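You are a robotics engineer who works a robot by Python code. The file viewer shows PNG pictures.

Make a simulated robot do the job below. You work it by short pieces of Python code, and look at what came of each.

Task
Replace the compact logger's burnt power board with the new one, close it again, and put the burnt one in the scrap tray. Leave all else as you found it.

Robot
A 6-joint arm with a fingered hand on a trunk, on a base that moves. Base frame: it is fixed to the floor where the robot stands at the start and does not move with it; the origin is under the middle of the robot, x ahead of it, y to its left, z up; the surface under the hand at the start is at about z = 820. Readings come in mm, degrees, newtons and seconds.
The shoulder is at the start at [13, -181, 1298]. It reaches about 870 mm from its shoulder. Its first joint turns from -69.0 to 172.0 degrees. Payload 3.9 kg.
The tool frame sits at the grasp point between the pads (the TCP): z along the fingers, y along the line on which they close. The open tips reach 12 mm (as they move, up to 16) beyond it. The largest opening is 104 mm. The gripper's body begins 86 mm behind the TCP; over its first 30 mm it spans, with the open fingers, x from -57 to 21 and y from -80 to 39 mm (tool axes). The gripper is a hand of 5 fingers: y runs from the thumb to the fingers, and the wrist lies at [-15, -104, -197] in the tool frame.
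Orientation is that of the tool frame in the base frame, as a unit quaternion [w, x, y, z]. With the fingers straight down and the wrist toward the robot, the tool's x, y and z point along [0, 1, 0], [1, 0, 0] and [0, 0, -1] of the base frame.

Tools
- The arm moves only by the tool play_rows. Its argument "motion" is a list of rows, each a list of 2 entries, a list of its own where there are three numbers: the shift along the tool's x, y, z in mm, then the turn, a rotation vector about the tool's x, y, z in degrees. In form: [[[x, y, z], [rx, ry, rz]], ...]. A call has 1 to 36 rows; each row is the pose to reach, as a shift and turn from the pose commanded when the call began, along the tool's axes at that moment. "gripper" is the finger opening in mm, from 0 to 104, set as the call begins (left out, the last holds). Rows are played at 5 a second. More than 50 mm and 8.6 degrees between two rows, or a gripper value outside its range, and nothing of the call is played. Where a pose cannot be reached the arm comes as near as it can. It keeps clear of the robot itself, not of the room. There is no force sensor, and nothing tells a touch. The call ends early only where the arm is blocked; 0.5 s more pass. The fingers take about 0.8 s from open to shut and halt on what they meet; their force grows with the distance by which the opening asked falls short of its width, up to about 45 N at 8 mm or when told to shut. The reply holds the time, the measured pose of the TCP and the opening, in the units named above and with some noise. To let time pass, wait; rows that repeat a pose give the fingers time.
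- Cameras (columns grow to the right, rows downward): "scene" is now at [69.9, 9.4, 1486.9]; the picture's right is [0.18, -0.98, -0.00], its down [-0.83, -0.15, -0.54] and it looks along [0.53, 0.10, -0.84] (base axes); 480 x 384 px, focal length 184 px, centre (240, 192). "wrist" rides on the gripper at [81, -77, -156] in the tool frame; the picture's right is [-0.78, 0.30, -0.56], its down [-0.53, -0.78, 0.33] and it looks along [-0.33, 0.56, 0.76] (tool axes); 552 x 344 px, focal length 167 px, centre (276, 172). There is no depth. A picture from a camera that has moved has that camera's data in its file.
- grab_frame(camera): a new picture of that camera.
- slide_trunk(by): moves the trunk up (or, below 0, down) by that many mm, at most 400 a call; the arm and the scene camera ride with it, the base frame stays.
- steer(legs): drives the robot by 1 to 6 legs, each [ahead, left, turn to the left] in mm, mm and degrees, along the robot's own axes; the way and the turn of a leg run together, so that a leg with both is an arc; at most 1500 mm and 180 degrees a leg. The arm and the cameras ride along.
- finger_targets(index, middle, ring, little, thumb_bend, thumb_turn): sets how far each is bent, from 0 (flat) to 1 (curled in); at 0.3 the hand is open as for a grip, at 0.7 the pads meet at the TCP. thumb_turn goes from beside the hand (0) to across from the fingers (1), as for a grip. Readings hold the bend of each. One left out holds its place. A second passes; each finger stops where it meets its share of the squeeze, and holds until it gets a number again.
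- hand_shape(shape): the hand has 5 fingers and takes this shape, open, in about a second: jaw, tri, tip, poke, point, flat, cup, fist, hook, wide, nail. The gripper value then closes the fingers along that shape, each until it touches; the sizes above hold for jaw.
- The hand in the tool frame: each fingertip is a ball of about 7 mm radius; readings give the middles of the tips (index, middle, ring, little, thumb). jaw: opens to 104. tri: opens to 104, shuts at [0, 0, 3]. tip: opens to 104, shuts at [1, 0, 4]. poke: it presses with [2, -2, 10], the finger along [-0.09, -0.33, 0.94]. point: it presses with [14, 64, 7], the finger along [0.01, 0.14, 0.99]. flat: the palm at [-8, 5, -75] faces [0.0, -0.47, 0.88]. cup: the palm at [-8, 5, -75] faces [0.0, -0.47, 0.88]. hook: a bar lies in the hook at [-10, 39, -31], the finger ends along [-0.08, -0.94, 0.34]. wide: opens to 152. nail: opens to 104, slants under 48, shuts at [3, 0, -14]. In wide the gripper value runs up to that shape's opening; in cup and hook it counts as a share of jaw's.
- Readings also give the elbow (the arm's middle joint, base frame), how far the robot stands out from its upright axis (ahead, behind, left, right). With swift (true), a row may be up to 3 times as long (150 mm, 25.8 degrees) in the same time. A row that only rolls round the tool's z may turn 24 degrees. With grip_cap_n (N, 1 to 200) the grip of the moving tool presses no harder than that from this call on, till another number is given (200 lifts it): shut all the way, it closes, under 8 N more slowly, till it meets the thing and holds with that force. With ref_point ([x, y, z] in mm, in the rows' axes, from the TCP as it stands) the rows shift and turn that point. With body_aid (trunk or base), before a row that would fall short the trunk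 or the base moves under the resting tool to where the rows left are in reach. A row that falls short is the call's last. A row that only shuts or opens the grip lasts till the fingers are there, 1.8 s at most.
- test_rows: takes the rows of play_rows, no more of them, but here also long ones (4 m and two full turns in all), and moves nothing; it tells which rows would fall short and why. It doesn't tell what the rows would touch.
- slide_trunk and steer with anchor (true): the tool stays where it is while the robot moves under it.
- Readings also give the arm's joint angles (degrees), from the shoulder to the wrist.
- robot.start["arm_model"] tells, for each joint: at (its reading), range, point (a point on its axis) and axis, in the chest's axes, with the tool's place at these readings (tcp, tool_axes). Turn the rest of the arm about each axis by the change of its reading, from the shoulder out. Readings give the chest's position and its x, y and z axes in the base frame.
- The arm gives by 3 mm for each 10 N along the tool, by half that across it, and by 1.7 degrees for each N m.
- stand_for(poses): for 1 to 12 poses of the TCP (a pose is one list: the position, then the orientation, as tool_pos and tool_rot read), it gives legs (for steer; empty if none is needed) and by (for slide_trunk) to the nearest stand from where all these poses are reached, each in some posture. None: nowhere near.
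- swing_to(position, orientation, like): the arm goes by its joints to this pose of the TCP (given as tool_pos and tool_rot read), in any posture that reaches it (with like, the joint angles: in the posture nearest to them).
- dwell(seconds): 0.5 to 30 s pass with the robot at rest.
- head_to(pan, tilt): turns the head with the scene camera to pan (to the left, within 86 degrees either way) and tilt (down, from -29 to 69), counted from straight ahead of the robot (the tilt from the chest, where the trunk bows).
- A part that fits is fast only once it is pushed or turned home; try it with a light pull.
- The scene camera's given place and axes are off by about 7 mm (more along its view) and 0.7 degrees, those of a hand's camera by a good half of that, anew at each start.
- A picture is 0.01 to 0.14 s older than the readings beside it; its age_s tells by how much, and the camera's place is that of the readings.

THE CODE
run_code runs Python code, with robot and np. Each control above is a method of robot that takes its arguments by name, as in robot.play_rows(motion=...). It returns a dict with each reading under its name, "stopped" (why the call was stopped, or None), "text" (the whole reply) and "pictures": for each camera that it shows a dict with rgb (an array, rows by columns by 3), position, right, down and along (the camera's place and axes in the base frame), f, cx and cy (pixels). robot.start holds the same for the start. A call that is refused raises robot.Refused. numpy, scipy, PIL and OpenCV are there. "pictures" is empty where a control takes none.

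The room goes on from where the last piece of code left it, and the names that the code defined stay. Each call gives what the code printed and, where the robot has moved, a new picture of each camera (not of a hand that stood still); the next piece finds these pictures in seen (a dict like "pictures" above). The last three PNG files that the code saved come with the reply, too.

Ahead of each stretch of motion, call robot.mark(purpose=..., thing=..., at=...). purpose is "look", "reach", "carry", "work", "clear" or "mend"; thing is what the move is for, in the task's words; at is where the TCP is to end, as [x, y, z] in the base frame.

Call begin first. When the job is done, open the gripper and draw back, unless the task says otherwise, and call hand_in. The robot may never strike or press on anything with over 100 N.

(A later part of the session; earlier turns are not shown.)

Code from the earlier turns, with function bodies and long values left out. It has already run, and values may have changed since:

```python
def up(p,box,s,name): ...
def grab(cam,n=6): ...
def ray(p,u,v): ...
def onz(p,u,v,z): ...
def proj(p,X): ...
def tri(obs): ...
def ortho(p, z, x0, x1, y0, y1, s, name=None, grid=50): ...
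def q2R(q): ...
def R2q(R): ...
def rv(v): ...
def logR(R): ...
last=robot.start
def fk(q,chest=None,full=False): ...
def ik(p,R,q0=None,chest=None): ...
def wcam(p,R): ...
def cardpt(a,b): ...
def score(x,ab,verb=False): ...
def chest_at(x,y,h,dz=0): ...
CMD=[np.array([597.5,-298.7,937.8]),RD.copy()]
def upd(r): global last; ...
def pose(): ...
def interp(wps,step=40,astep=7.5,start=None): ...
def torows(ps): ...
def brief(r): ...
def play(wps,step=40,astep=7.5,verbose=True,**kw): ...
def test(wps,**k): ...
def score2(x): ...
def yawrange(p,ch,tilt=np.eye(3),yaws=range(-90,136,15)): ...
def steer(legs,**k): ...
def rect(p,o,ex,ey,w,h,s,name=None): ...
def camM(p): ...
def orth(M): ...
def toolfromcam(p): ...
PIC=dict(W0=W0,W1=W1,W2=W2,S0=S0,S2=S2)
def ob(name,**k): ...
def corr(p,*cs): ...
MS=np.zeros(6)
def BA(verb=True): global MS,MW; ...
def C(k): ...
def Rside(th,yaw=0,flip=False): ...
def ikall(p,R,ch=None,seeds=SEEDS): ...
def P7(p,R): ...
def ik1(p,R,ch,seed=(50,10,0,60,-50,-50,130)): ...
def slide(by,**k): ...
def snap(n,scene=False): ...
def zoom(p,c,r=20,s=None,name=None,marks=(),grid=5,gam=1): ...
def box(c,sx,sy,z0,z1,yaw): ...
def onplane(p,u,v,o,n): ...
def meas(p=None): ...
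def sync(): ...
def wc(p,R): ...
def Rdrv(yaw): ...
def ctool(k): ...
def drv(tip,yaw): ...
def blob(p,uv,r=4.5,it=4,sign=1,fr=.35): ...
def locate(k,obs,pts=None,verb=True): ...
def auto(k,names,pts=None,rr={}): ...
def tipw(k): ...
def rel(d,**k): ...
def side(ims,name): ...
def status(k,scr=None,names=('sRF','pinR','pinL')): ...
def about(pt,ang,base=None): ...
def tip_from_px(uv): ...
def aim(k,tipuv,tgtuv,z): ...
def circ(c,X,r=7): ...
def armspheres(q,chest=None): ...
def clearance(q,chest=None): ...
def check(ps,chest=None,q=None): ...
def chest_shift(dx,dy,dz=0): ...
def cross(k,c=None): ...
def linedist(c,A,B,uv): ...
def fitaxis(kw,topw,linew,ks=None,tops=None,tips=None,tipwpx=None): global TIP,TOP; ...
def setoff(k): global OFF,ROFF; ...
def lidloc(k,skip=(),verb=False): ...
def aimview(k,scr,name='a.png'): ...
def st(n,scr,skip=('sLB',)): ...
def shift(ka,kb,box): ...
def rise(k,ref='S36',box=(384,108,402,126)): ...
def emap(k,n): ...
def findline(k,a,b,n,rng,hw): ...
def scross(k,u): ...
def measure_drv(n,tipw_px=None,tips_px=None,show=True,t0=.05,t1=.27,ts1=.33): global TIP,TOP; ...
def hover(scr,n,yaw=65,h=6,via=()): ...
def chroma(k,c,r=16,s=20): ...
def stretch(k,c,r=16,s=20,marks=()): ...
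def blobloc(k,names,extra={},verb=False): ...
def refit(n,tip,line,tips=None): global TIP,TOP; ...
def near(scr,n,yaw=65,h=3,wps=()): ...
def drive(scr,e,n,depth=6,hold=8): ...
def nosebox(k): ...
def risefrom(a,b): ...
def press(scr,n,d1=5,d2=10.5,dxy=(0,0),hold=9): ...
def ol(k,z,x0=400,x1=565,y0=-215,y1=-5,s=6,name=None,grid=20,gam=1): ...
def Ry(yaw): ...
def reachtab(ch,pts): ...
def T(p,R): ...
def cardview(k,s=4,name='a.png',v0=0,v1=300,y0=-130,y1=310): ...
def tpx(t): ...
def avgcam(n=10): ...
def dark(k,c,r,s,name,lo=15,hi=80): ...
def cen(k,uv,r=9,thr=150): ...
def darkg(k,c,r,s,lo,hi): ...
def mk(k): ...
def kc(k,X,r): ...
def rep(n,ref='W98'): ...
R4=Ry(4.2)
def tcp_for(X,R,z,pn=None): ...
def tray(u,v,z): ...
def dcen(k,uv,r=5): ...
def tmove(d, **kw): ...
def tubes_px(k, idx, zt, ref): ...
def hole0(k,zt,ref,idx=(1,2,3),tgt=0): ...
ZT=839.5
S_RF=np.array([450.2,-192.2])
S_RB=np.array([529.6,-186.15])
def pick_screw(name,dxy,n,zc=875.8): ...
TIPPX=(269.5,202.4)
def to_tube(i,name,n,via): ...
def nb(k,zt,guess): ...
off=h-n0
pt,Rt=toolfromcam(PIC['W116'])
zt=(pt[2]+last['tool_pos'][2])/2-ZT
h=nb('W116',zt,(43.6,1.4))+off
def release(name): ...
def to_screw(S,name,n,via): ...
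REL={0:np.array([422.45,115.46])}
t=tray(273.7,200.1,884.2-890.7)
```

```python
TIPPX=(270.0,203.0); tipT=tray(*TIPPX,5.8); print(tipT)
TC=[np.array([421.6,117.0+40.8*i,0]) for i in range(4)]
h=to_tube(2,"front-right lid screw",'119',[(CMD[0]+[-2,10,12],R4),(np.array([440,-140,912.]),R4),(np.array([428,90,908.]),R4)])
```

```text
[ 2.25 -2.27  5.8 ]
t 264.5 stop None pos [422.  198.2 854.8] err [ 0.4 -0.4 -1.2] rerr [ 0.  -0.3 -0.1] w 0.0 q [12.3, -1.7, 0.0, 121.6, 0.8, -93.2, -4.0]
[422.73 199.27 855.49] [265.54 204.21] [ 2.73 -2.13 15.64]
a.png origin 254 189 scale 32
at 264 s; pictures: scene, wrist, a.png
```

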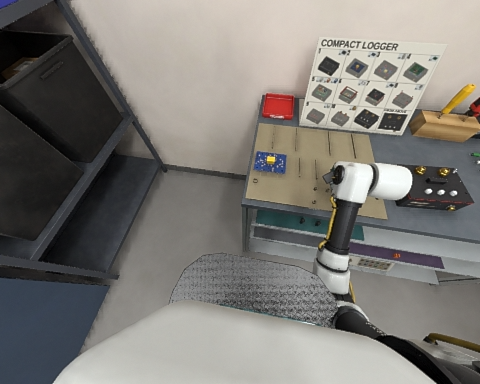

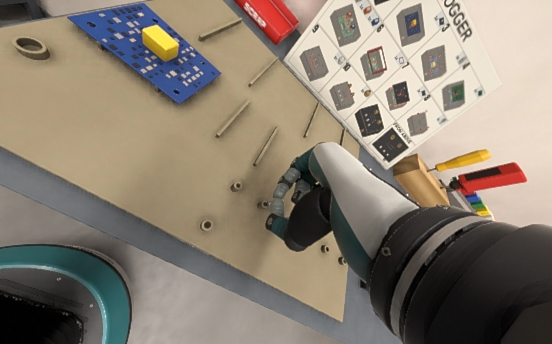

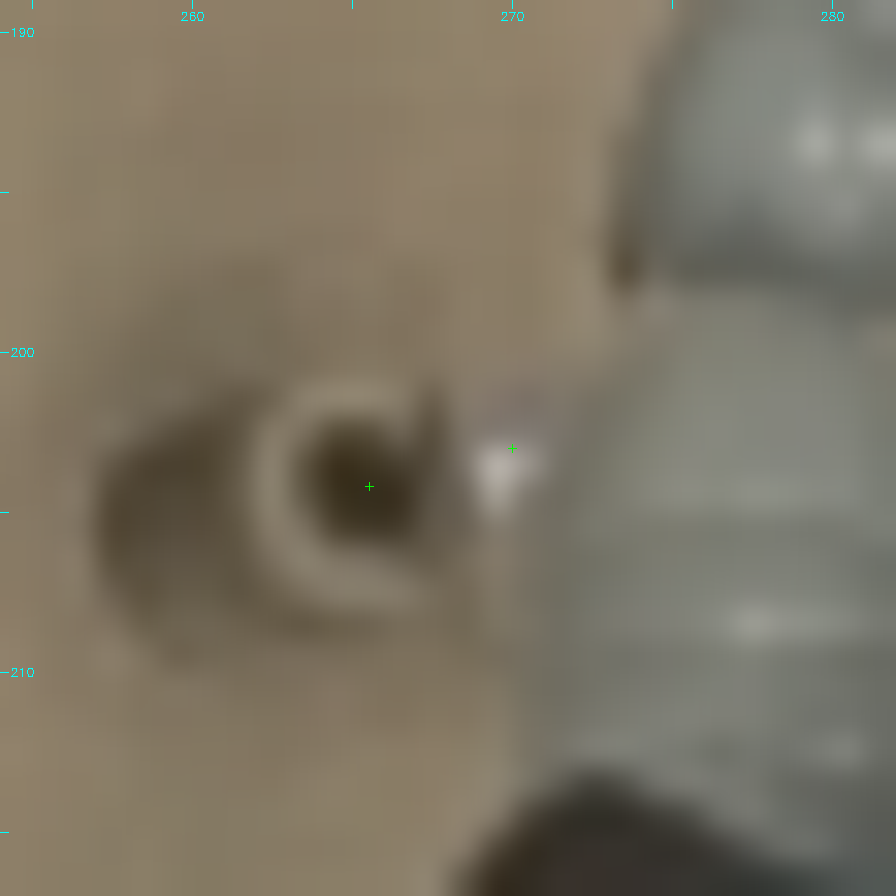

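```python
h=tray(265.3,204.1,15.64); n0=nb('W119',15.64,h[:2]+[40.7,3.1]); off=h-n0; print(h,n0,off)
TIPPX=(269.9,203.1); tipT=tray(*TIPPX,5.8)
tmove([(h[0]-tipT[0]+0.5,h[1]-tipT[1]-0.6,8.7)])
snap('120'); pt,Rt=toolfromcam(PIC['W120']); zt=(pt[2]+last['tool_pos'][2])/2-ZT
h=nb('W120',zt,(43.,1.))+off; print(zt,h,tpx(h),tipT)
zoom(PIC['W120'],(268,203),14,32,'a.png',grid=5,gam=0.8,marks=[tpx(h),TIPPX])
```

```text
[ 3.08 -2.16 15.64] [43.72  0.58 15.64] [-40.64  -2.74   0.  ]
t 265.0 stop None pos [421.7 200.5 846.2] err [ 0.5  0.7 -1.1] rerr [ 0.2 -0.3 -0.1] w 0.0 q [11.4, -2.0, 0.0, 120.8, 0.6, -91.6, -4.1]
7.415822683049555 [ 1.92 -1.65  7.42] [269.7 202.9] [ 2.33 -2.45  5.8 ]
a.png origin 254 189 scale 32
at 265 s; pictures: scene, wrist, a.png
```

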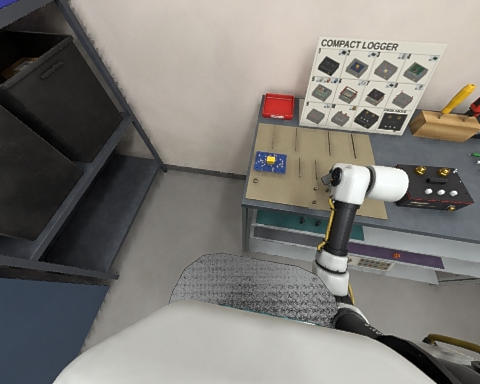

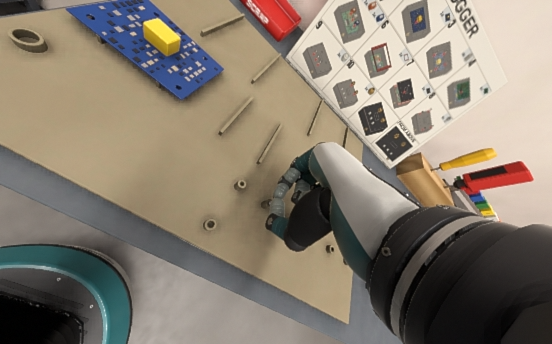

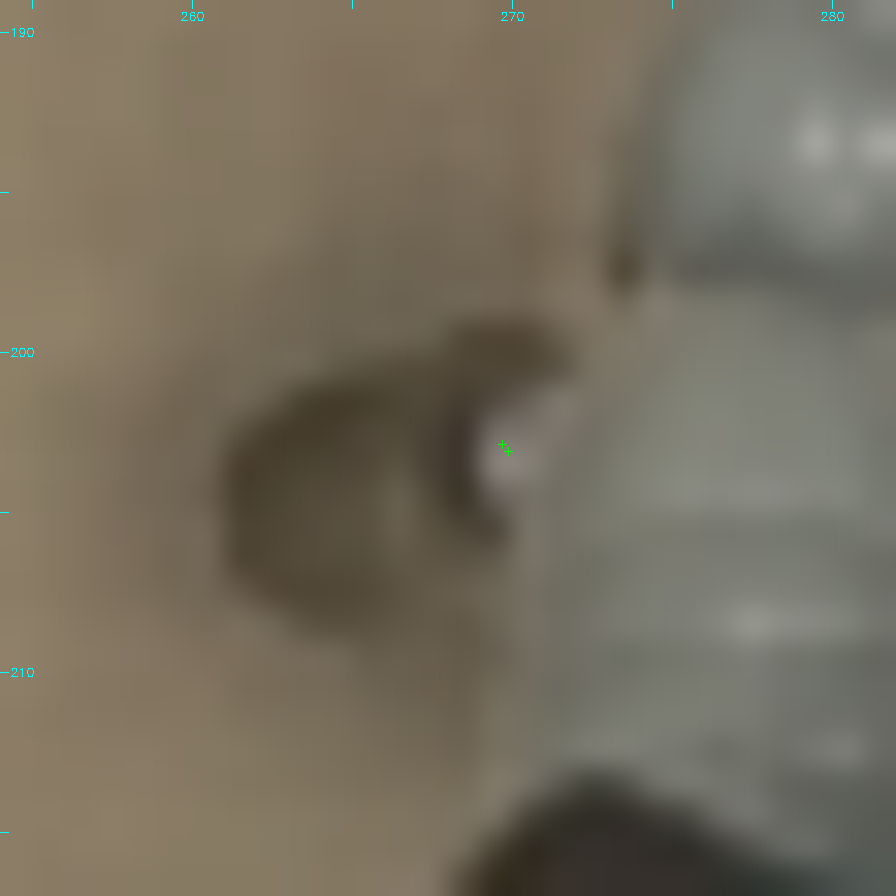

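```python
tmove([(-0.6,0.8,2.2),(-0.6,0.8,6),(-0.5,0.6,12.3)])
snap('121'); pt,Rt=toolfromcam(PIC['W121']); zt=(pt[2]+last['tool_pos'][2])/2-ZT
h=nb('W121',zt,(43.6,1.4))+off; print(zt,h,tpx(h),last['fingertips'])
zoom(PIC['W121'],(272,201),14,32,'a.png',grid=5,gam=0.8,marks=[tpx(h),TIPPX])
```

```text
t 265.9 stop None pos [423.3 201.3 834.2] err [ 1.5  1.9 -0.8] rerr [ 0.2 -0.3 -0.1] w 0.0 q [10.3, -1.8, 0.0, 119.5, 0.8, -89.2, -4.1]
-5.10749185674058 [ 2.01 -2.56 -5.11] [275.1 201.5] [[3.9, 4.4, -12.2], [-8.3, -3.4, -54.3], [-25.2, -6.3, -62.0], [-36.5, -7.7, -66.4], [2.9, -9.7, -14.8]]
a.png origin 258 187 scale 32
at 266 s; pictures: scene, wrist, a.png
```

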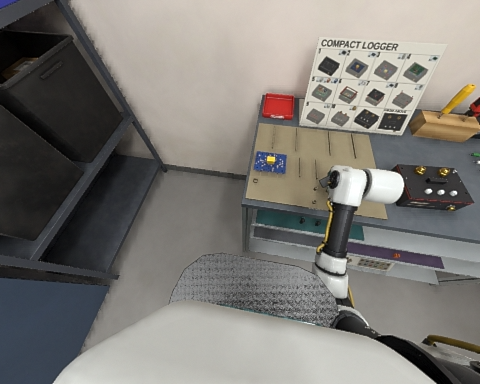

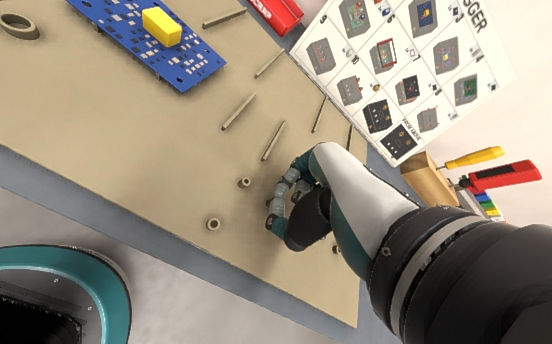

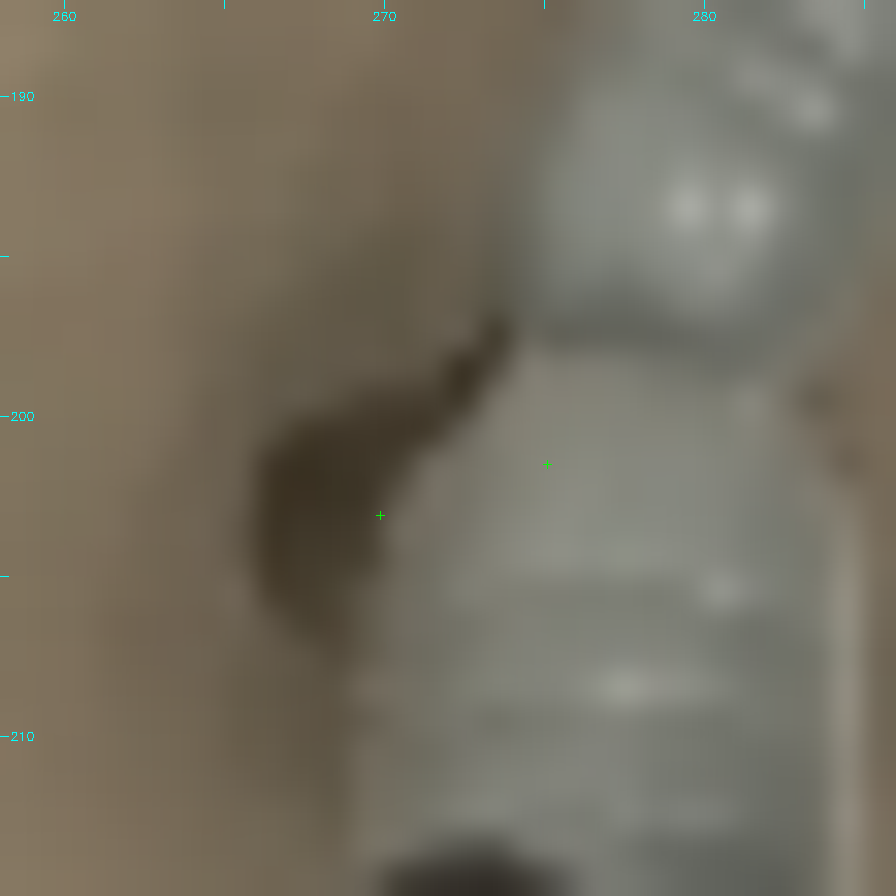

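```python
REL[2]=CMD[0][:2].copy()
release("front-right lid screw")
to_screw(S_RB,"back-right lid screw",'122',[(CMD[0]+[0,0,14],R4),(CMD[0]+[5,-18,45],R4),(np.array([452,90,909.]),R4),(np.array([518,-150,909.]),R4)])
```

```text
release at [421.83 199.37 835.  ]
t 267.3 stop None pos [423.7 200.8 833.8] err [ 1.9  1.4 -0.5] rerr [ 0.2 -0.3 -0.1] w 18.2 q [10.3, -1.8, 0.0, 119.5, 0.8, -89.2, -4.1]
t 271.4 stop None pos [ 529.1 -188.6  886. ] err [-0.2  0.4  1. ] rerr [ 0.  -0.3 -0.1] w 18.0 q [54.6, 42.9, 0.0, 42.9, 47.0, -70.3, -36.2]
[ 529.34 -189.04  884.44]
a.png origin 258 182 scale 25
at 271 s; pictures: scene, wrist, a.png
```

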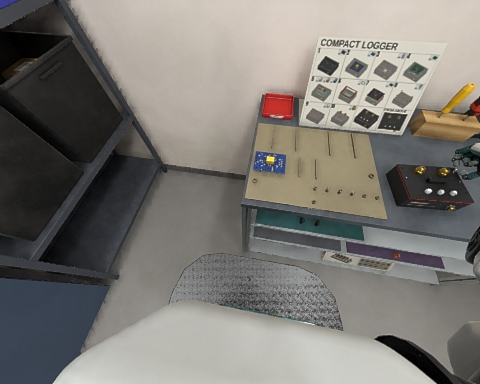

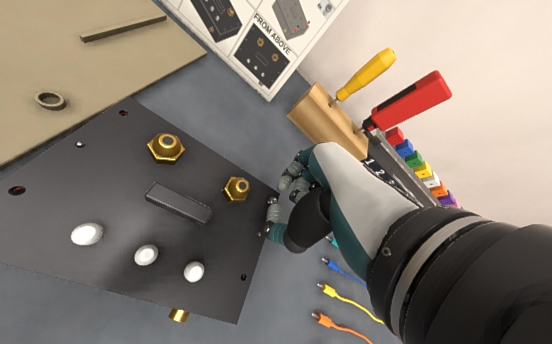

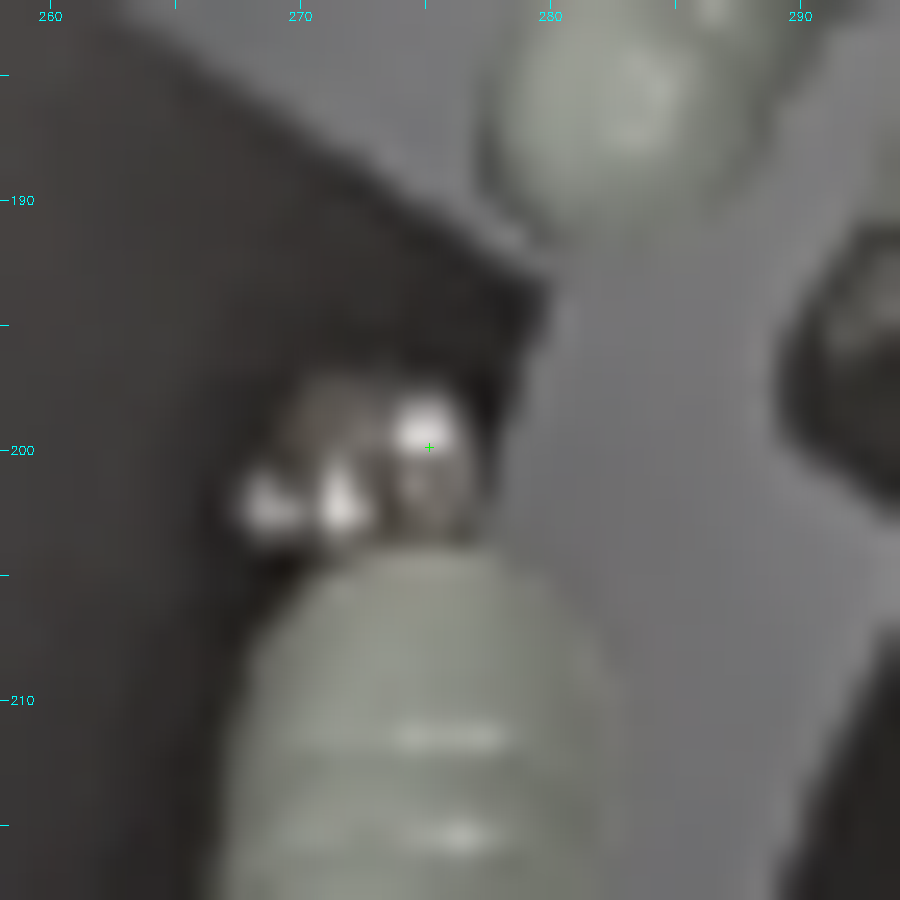

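```python
t=tray(273.5,200.1,885.2-890.7); print(t)
pick_screw("back-right lid screw",(t[0]-3.5,t[1]+1.1),'123')
```

```text
[ 4.77 -2.28 -5.5 ]
t 272.4 stop None pos [ 526.9 -188.2  877.1] err [-1.1 -0.3  1.3] rerr [ 0.  -0.5  0. ] w 14.5 q [53.2, 42.9, 0.0, 43.4, 47.7, -69.4, -36.1]
t 273.7 stop None pos [ 528.3 -186.7  876.7] err [0.3 1.2 0.9] rerr [ 0.1 -0.2  0. ] w 3.9 q [53.3, 42.8, 0.0, 43.3, 47.7, -69.4, -36.2]
[[4.6, 6.9, -14.0], [-8.3, -4.6, -53.3], [-25.8, -6.6, -60.7], [-36.2, -6.5, -67.1], [3.7, -10.3, -15.9]]
t 274.9 stop None pos [ 528.9 -187.4  896.3] err [0.9 0.5 0.3] rerr [ 0.1 -0.2  0. ] w 0.4 q [53.7, 43.5, 0.0, 46.0, 47.3, -72.0, -34.4]
[[3.8, 5.7, -13.6], [-9.6, -3.9, -54.3], [-25.8, -6.6, -60.7], [-36.2, -6.5, -67.1], [3.0, -9.6, -15.9]]
[ 527.66 -190.3   895.63]
a.png origin 258 191 scale 38
at 275 s; pictures: scene, wrist, a.png
```

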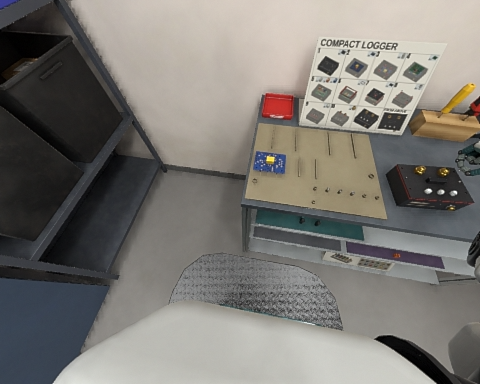

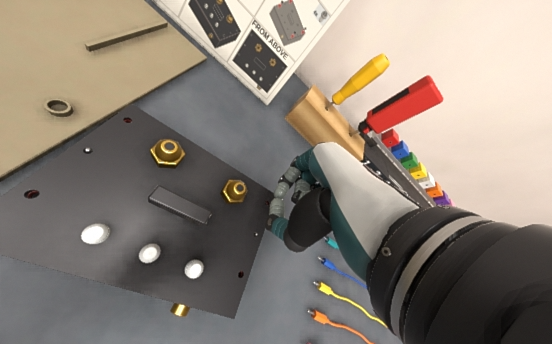

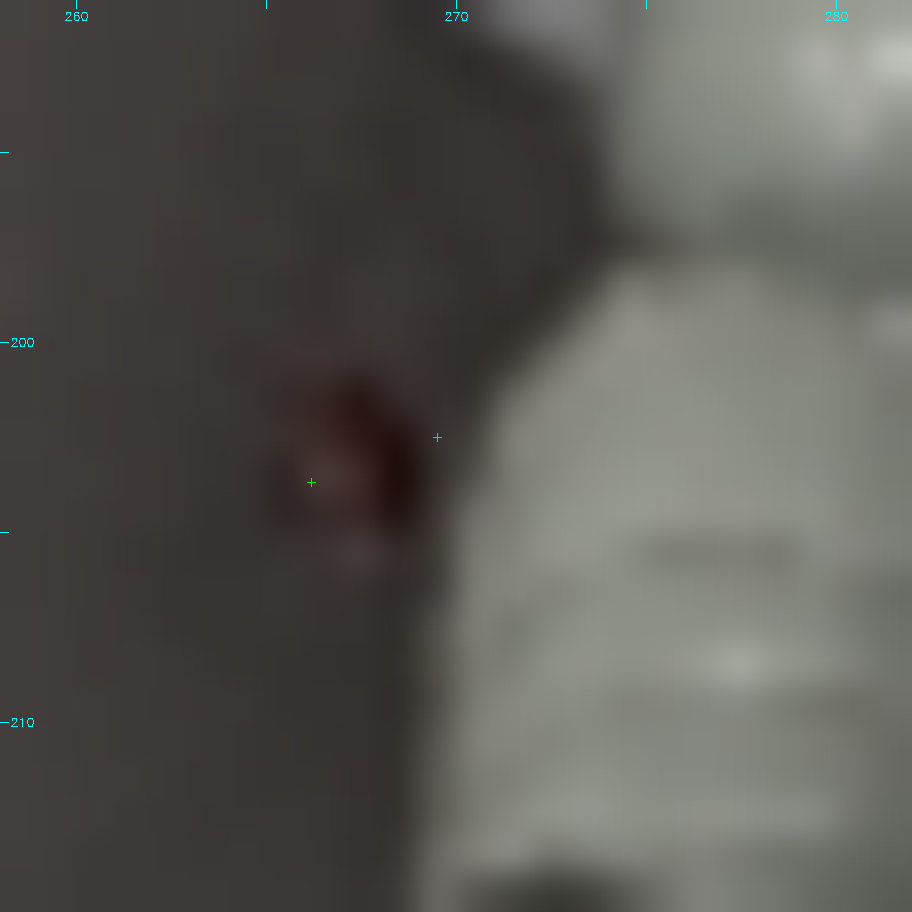

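```python
snap('124',True)
zoom(PIC['W124'],(280,203),30,15,'a.png',grid=5,gam=0.7)
zoom(PIC['W124'],(290,230),110,5,'b.png',grid=20,gam=0.8)
zoom(PIC['S124'],(455,175),25,18,'c.png',grid=5,gam=0.8)
```

```text
a.png origin 250 173 scale 15
b.png origin 180 120 scale 5
c.png origin 430 150 scale 18
at 275 s; pictures: a.png, b.png, c.png
```

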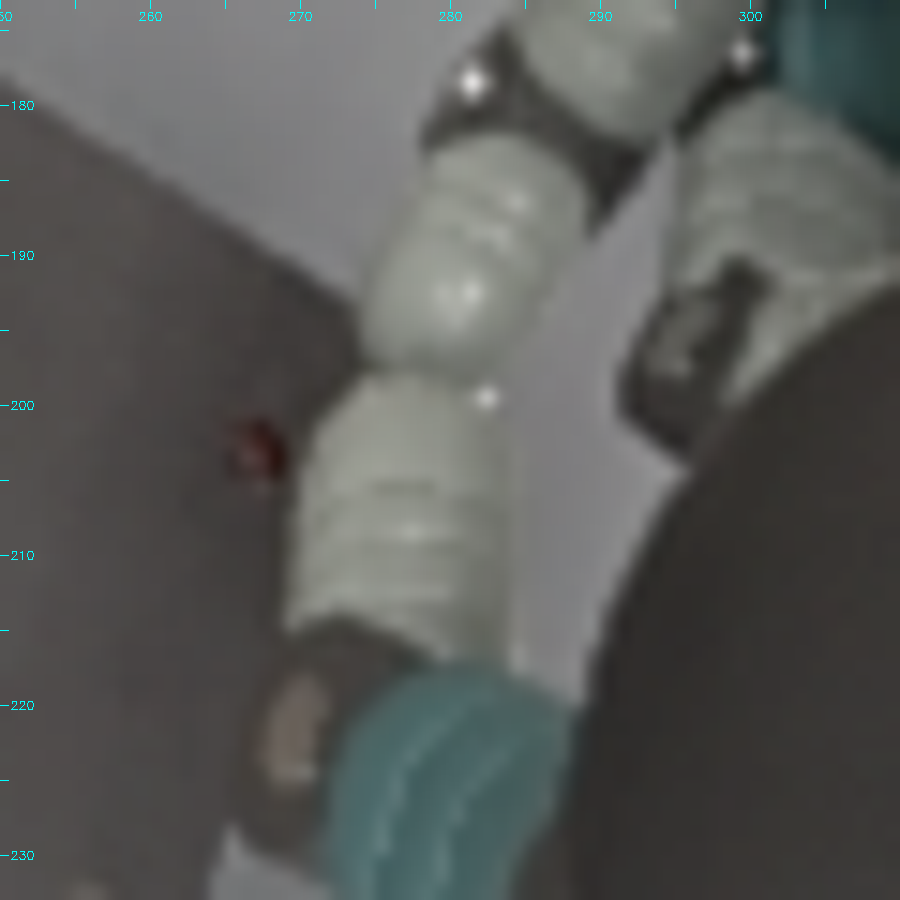

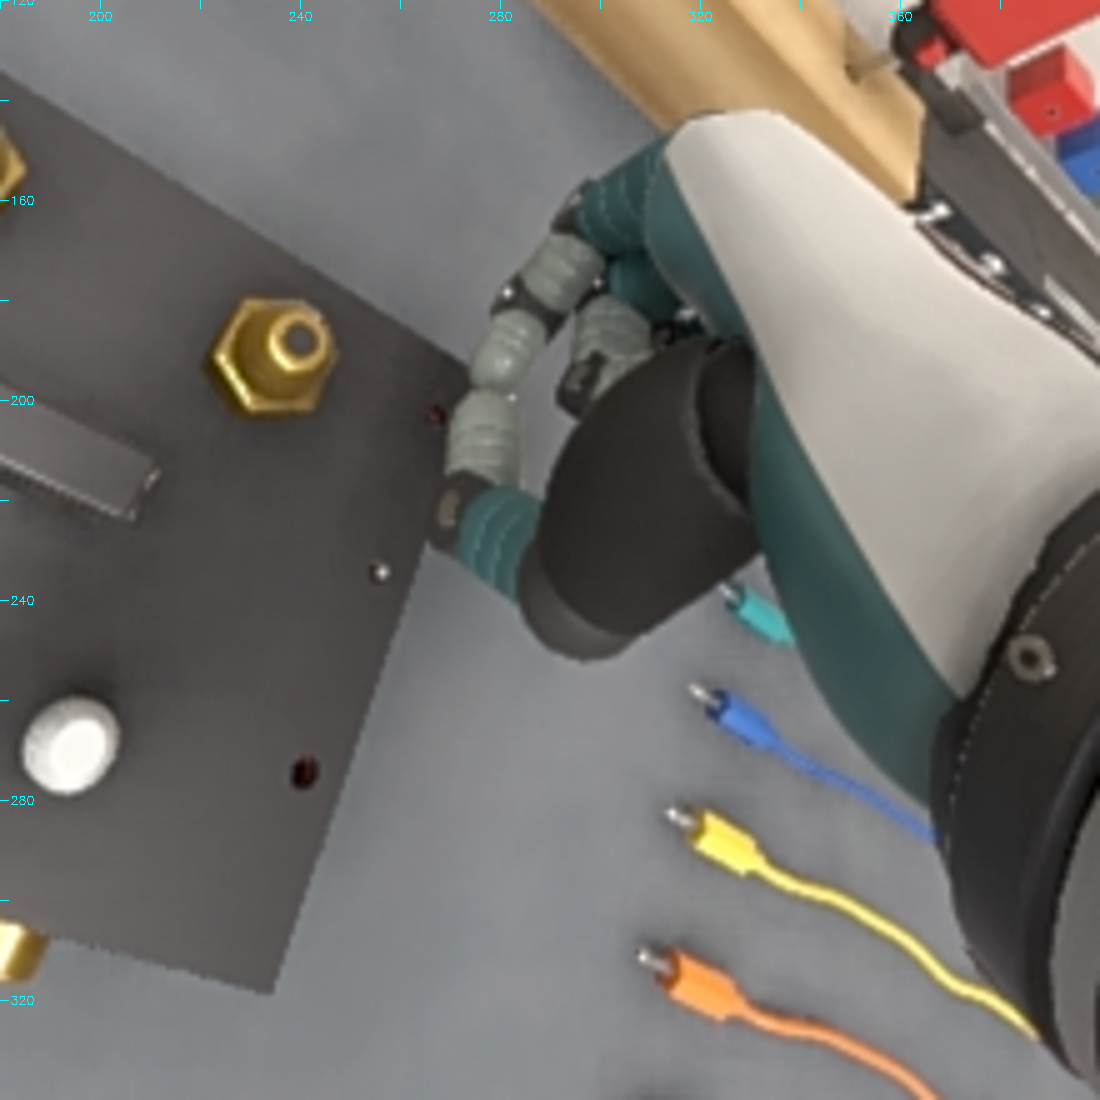

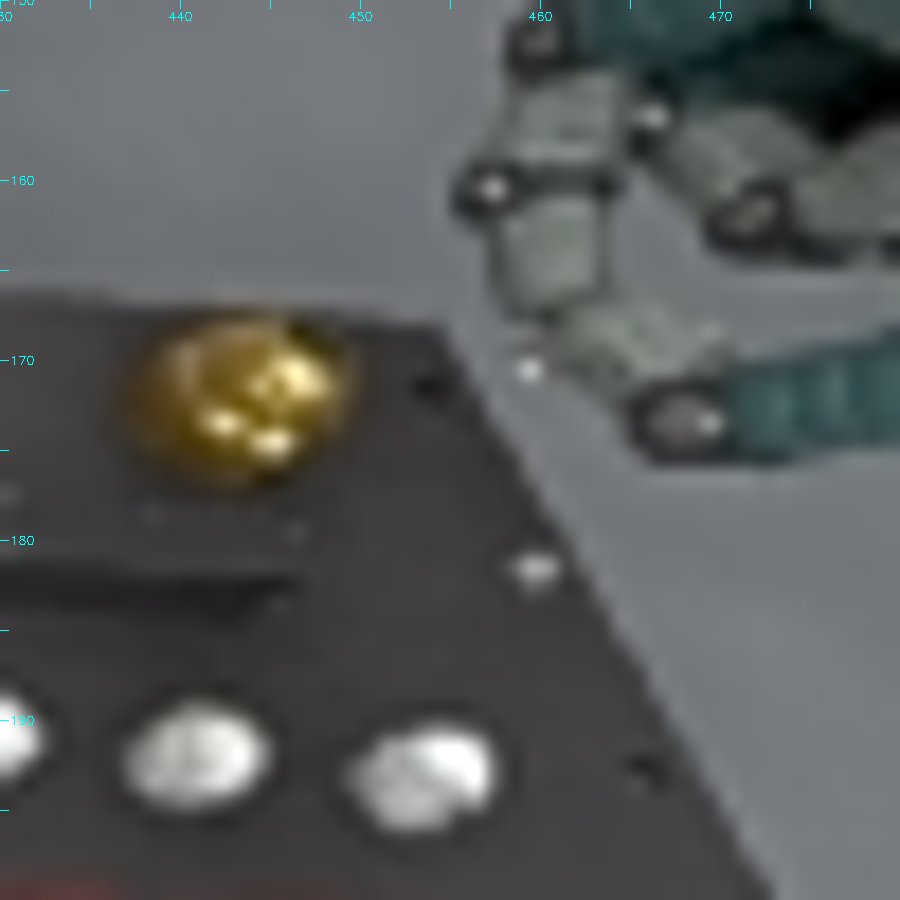

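```python
ps=PIC['S124']
def scene_off(k,refs):
    p=corr(PIC[k],MS)
    d=[np.array(uv)-proj(p,np.array(X,float)) for X,uv in refs]
    print('offsets',np.round(d,2).tolist())
    return p,np.mean(d,0)
p,o=scene_off('S124',[((529.6,-186.15,882),(453.8,171.5)),((489.8,-189.4,883),(459.7,181.6)),((450.2,-192.2,882),(466,192.8))])
P0=np.array([528.2,-188.6,896.])
for t in ([3,-2,6.3],[0,-2,6.3],[-3,-2,6.3],[-6,-2,5],[3,-2,0],[0,-2,0],[-3,-2,0],[3.8,5.7,-13.6],[3,-9.6,-15.9]):
    print(t,np.round(proj(p,P0+R4@np.array(t,float))+o,1))
# average several frames
fr=[robot.grab_frame(camera='scene')['pictures']['scene']['rgb'].astype('f4') for i in range(6)]
PIC['Savg']=dict(ps); PIC['Savg']['rgb']=np.mean(fr,0).astype('u1')
zoom(PIC['Savg'],(459,169),9,50,'a.png',grid=5,gam=1,marks=[proj(p,P0+R4@np.array(t,float))+o for t in ([3,-2,6.3],[-3,-2,6.3],[3,-2,-6],[3.8,5.7,-13.6],[3,-9.6,-15.9])])
c=proj(corr(PIC['S106'],MS),np.array([438,-30.7,890.]))
zoom(PIC['S106'],tuple(np.round(c).astype(int)),14,32,'b.png',grid=5)
```

```text
offsets [[-0.01, 0.51], [-0.43, 0.55], [-0.03, 0.7]]
[3, -2, 6.3] [456.3 171. ]
[0, -2, 6.3] [457.3 171.1]
[-3, -2, 6.3] [458.3 171.2]
[-6, -2, 5] [459.7 171. ]
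[3, -2, 0] [458.3 169.9]
[0, -2, 0] [459.3 169.9]
[-3, -2, 0] [460.3 170. ]
[3.8, 5.7, -13.6] [461.2 165.3]
[3, -9.6, -15.9] [464.6 168.7]
a.png origin 450 160 scale 50
b.png origin 398 173 scale 32
at 275 s; pictures: a.png, b.png
```

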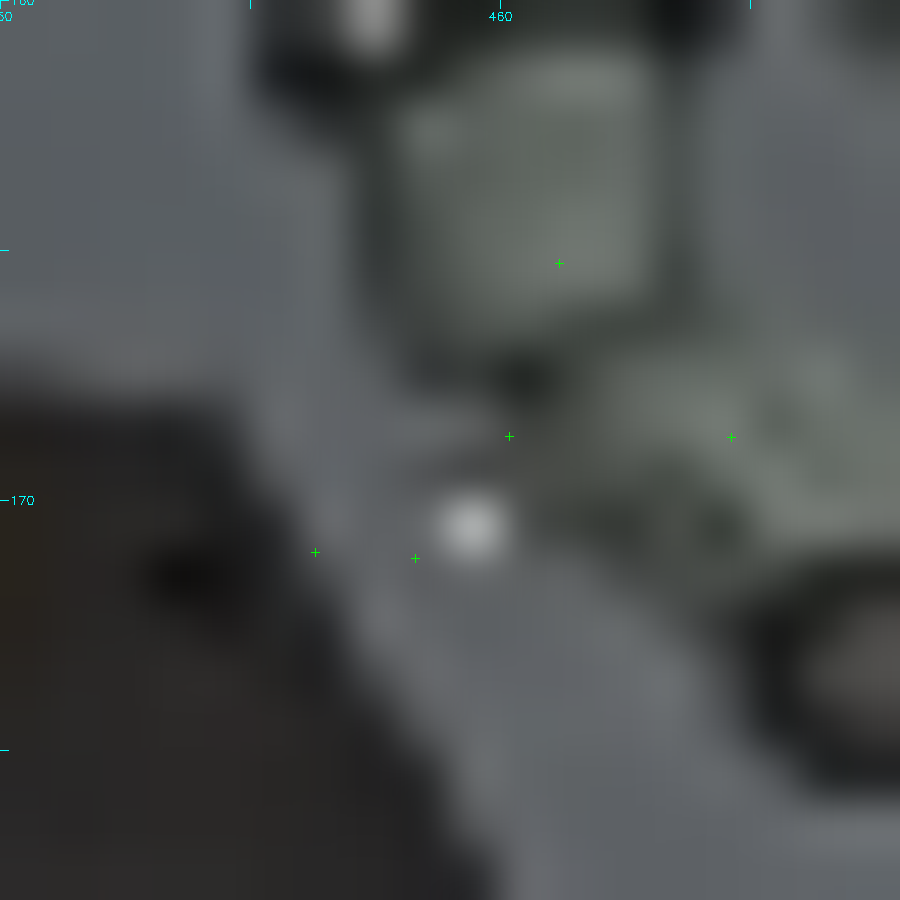

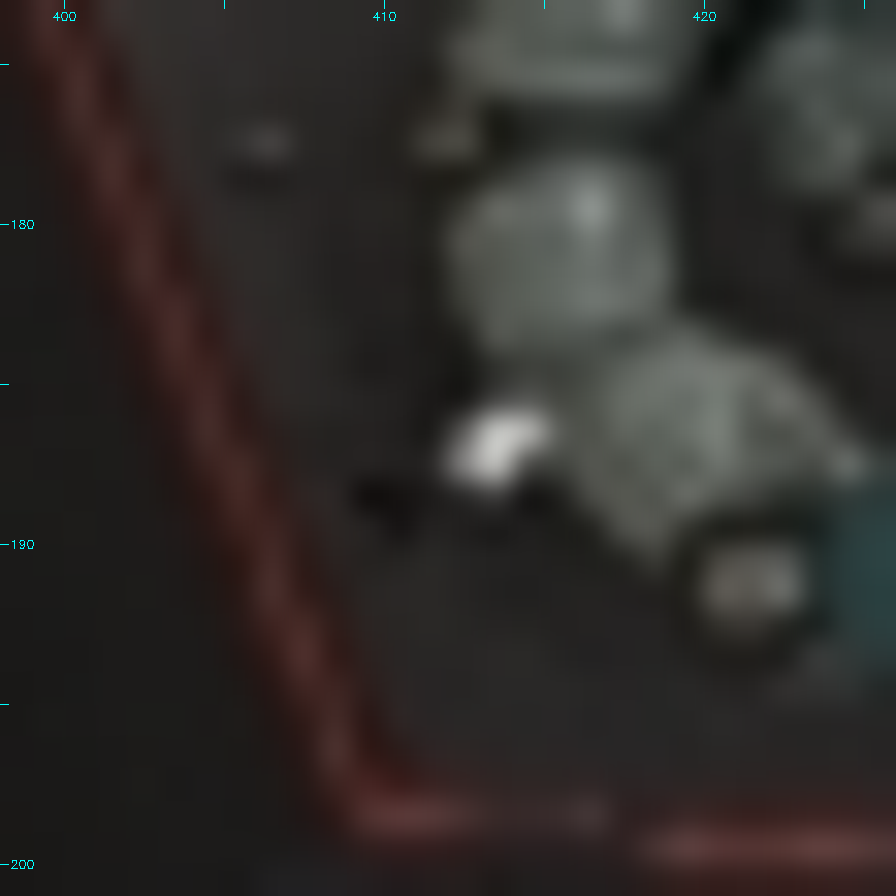

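```python
E=np.array([470.,-20.4,0])   # point on the lid's left edge
def edge_tcp(ex,z): return E-R4@np.array([ex,-2.,0])+[0,0,z]
robot.mark(purpose="mend", thing="back-right lid screw", at=edge_tcp(0.5,883.5).round(1).tolist())
play([(CMD[0]+[-8,6,16],R4),(np.array([480,-110,916.]),R4),(edge_tcp(-6,908),R4),(edge_tcp(-11,895),R4),(edge_tcp(-11,883.5),R4)])
snap('125',True); pt,Rt=toolfromcam(PIC['W125']); print(pt)
def edgeline(k):
    pt,Rt=toolfromcam(PIC[k]); zt=(pt[2]+last['tool_pos'][2])/2-882
    return zt
zt=edgeline('W125')
zoom(PIC['W125'],(276,203),22,20,'a.png',grid=5,gam=0.7,marks=[tpx([-11,y,zt]) for y in (-25,-15,15,25)])
```

```text
t 277.8 stop None pos [470.7  -8.3 883.7] err [-0.5  1.   0.2] rerr [ 0.1 -0.2  0. ] w 0.2 q [16.6, 44.2, 0.0, 103.8, 43.3, -75.7, 6.1]
[469.99  -8.85 883.92]
a.png origin 254 181 scale 20
at 278 s; pictures: scene, wrist, a.png
```

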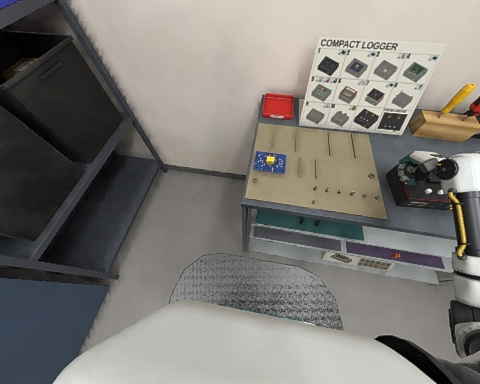

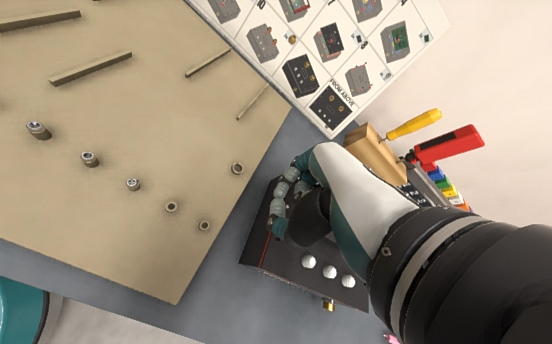

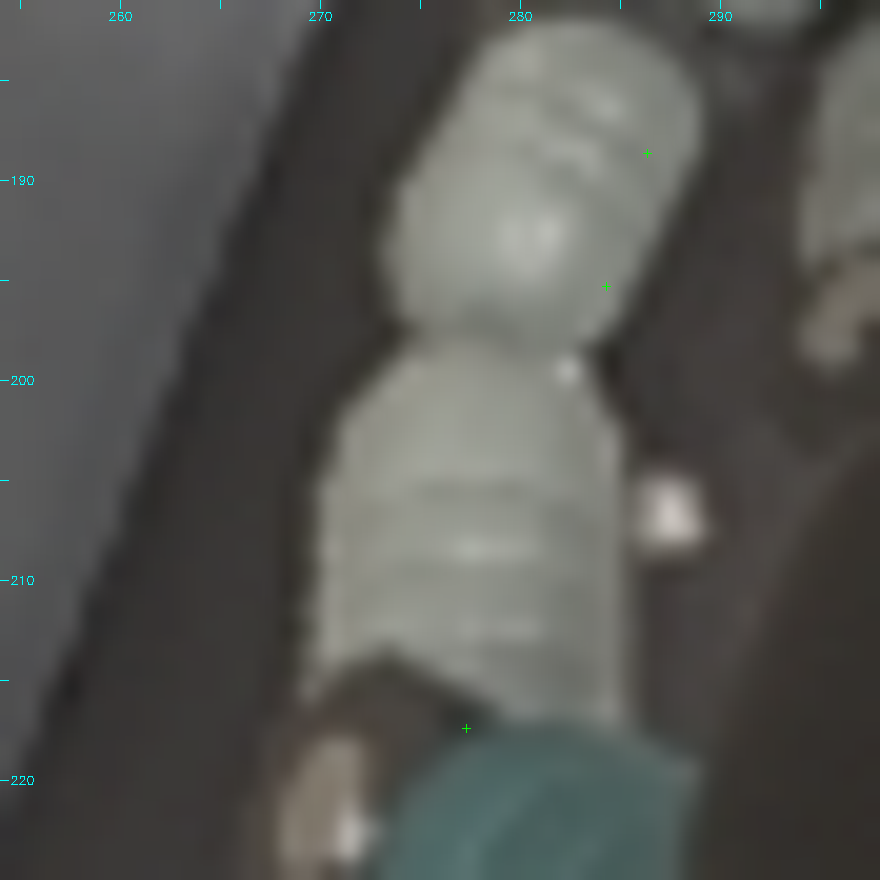

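```python
play([(edge_tcp(ex,883.5),R4) for ex in (-8,-5,-2)])
snap('126',True); pt,Rt=toolfromcam(PIC['W126']); print(pt,last['fingertips'])
zt=edgeline('W126')
zoom(PIC['W126'],(276,203),18,25,'a.png',grid=5,gam=0.7,marks=[tpx([-2,y,zt]) for y in (-25,-15,15,25)]+[(269.5,202.4)])
```

```text
t 278.7 stop None pos [471.3 -18.2 883.4] err [-0.5  0.1 -0.1] rerr [ 0.1 -0.2  0. ] w 0.5 q [16.7, 45.5, 0.0, 102.4, 44.7, -74.7, 5.3]
[472.65 -18.41 882.73] [[3.8, 5.5, -13.8], [-8.9, -2.3, -56.9], [-24.7, -4.3, -62.7], [-36.1, -6.0, -68.6], [2.7, -8.4, -15.8]]
a.png origin 258 185 scale 25
at 279 s; pictures: scene, wrist, a.png
```

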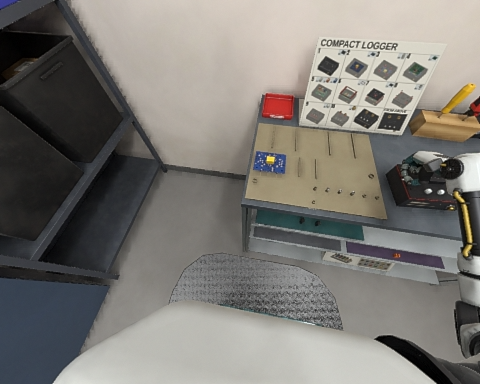

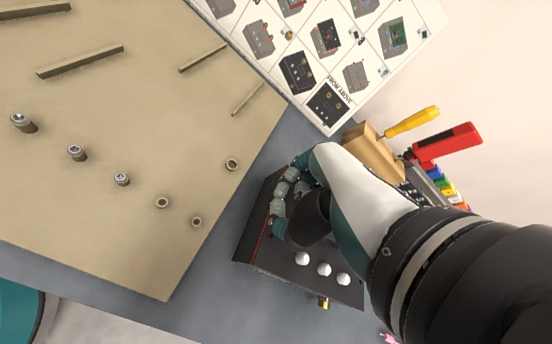

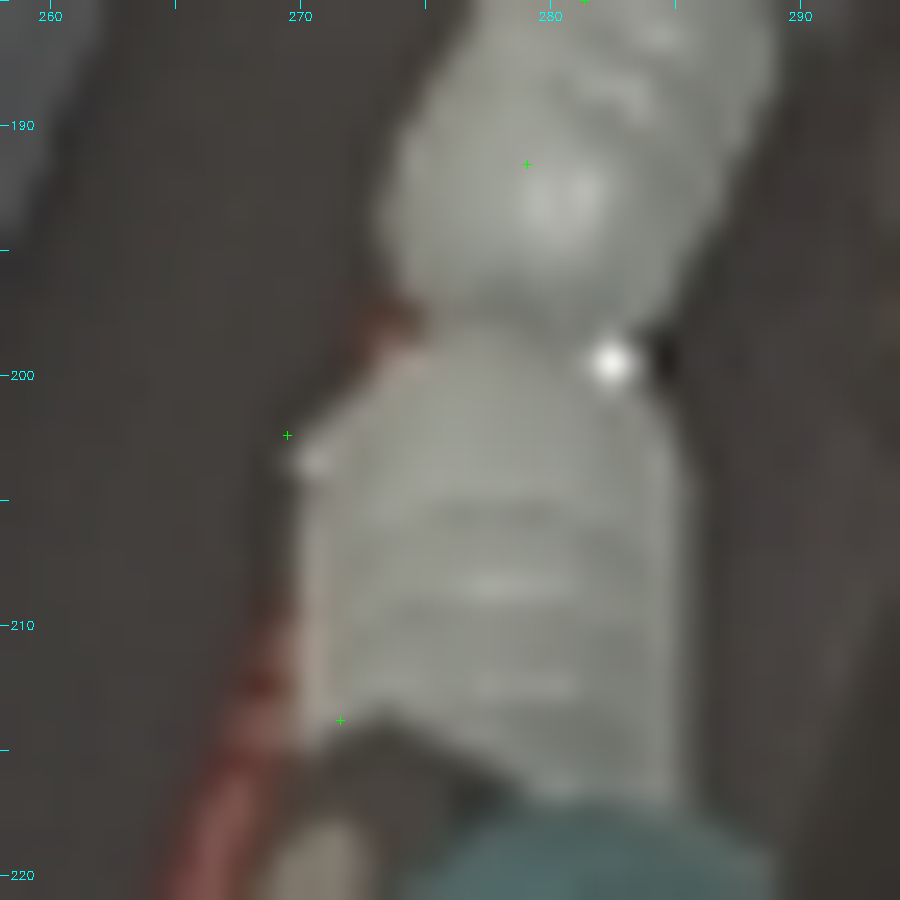

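```python
play([(edge_tcp(0.0,883.5),R4)])
snap('127'); 
zoom(PIC['W127'],(276,203),18,25,'b.png',grid=5,gam=0.7,marks=[(269.5,202.4)])
TC=[np.array([421.6,117.2+40.8*i,0]) for i in range(4)]
h=to_tube(3,"back-right lid screw",'128',[(edge_tcp(-10,884),R4),(np.array([440,130,884.]),R4)])
```

```text
t 279.3 stop None pos [472.9 -19.4 883.9] err [0.9 0.9 0.4] rerr [ 0.1 -0.2  0. ] w 0.0 q [16.9, 45.6, 0.0, 102.2, 44.9, -74.7, 5.1]
b.png origin 258 185 scale 25
t 281.5 stop None pos [423.6 224.7 875.5] err [  2.  -14.9  19.5] rerr [ 0.1 -0.2  0. ] w 0.0 q [15.3, -8.9, 0.0, 122.2, -5.8, -96.7, -7.7]
[423.23 222.78 875.93] [266.2  211.89] [-11.53  -2.15  36.22]
a.png origin 254 189 scale 32
at 282 s; pictures: scene, wrist, b.png, a.png
```

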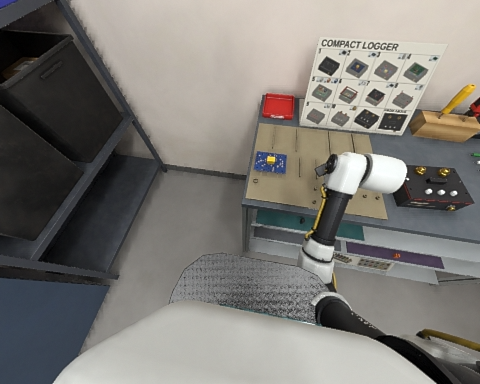

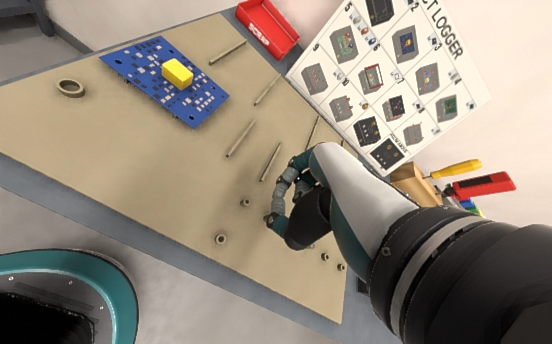

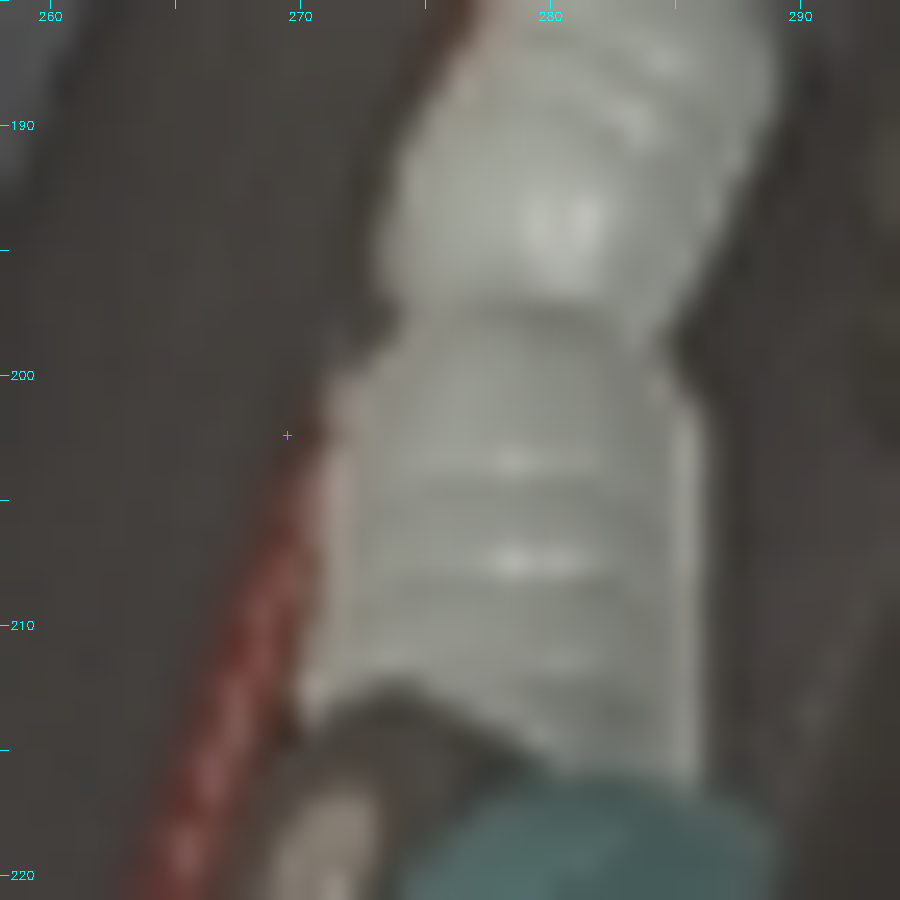

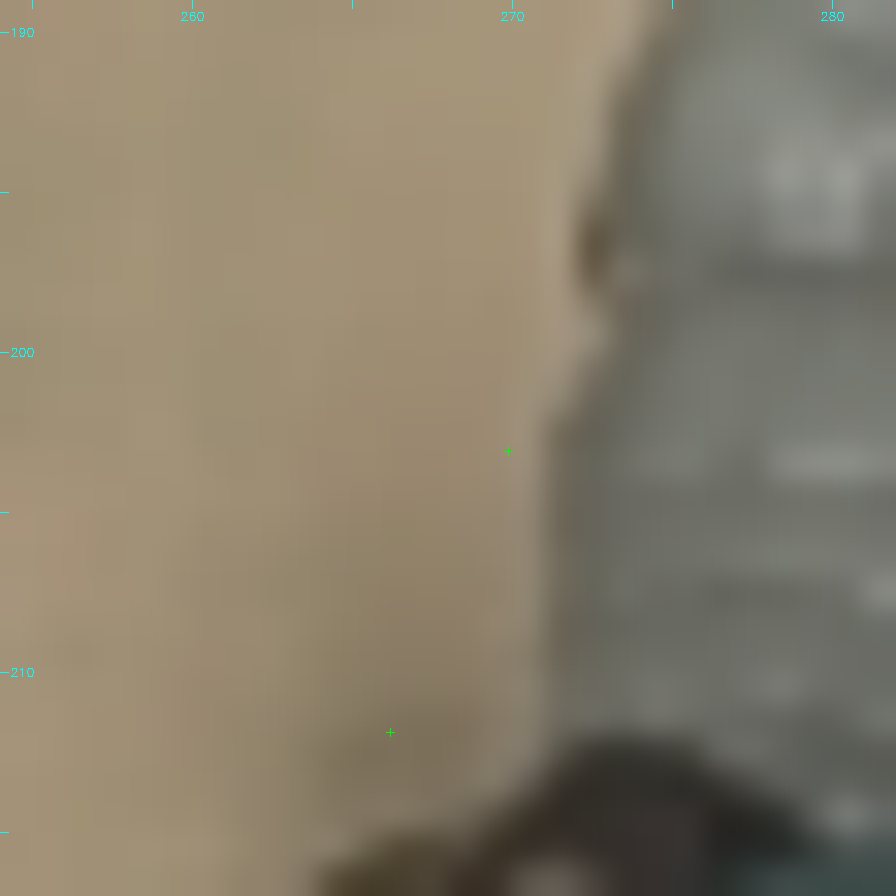

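```python
print(last['text'][:600])
sync()
snap('129',True)
zoom(PIC['W127'],(240,215),70,7,'a.png',grid=10,gam=0.7)
zoom(PIC['S129'],(390,190),45,11,'b.png',grid=10,gam=0.8)
zoom(PIC['S126'],(390,190),45,11,'c.png',grid=10,gam=0.8)
```

```text
clock: 281.5
tool_pos: [423.6, 224.7, 875.5]
tool_rot: [0.001, 0.681, 0.733, 0.002]
width: 0.0
shape: nail
bend: [0.77, 0.99, 1.0, 1.0, 0.5, 1.0]
fingertips: [[4.0, 2.8, -13.5], [-8.9, -2.3, -56.9], [-25.2, -4.8, -64.3], [-36.1, -6.0, -68.6], [2.7, -8.3, -16.7]]
joint angles: [15.3, -8.9, 0.0, 122.2, -5.8, -96.7, -7.7]
elbow: [82.4, 282.7, 889.1]
out of reach, approached as far as the arm can: row 8 (row 8: the arm would meet the robot's body; short by 4.0 mm and 0.0 degrees)
joints allow a turn about the tool's z of: [0.0, -80.0]
trunk travel left (down, up): [-310.0, 147.0]
robot x, y, headi
a.png origin 170 145 scale 7
b.png origin 345 145 scale 11
c.png origin 345 145 scale 11
at 282 s; pictures: a.png, b.png, c.png
```

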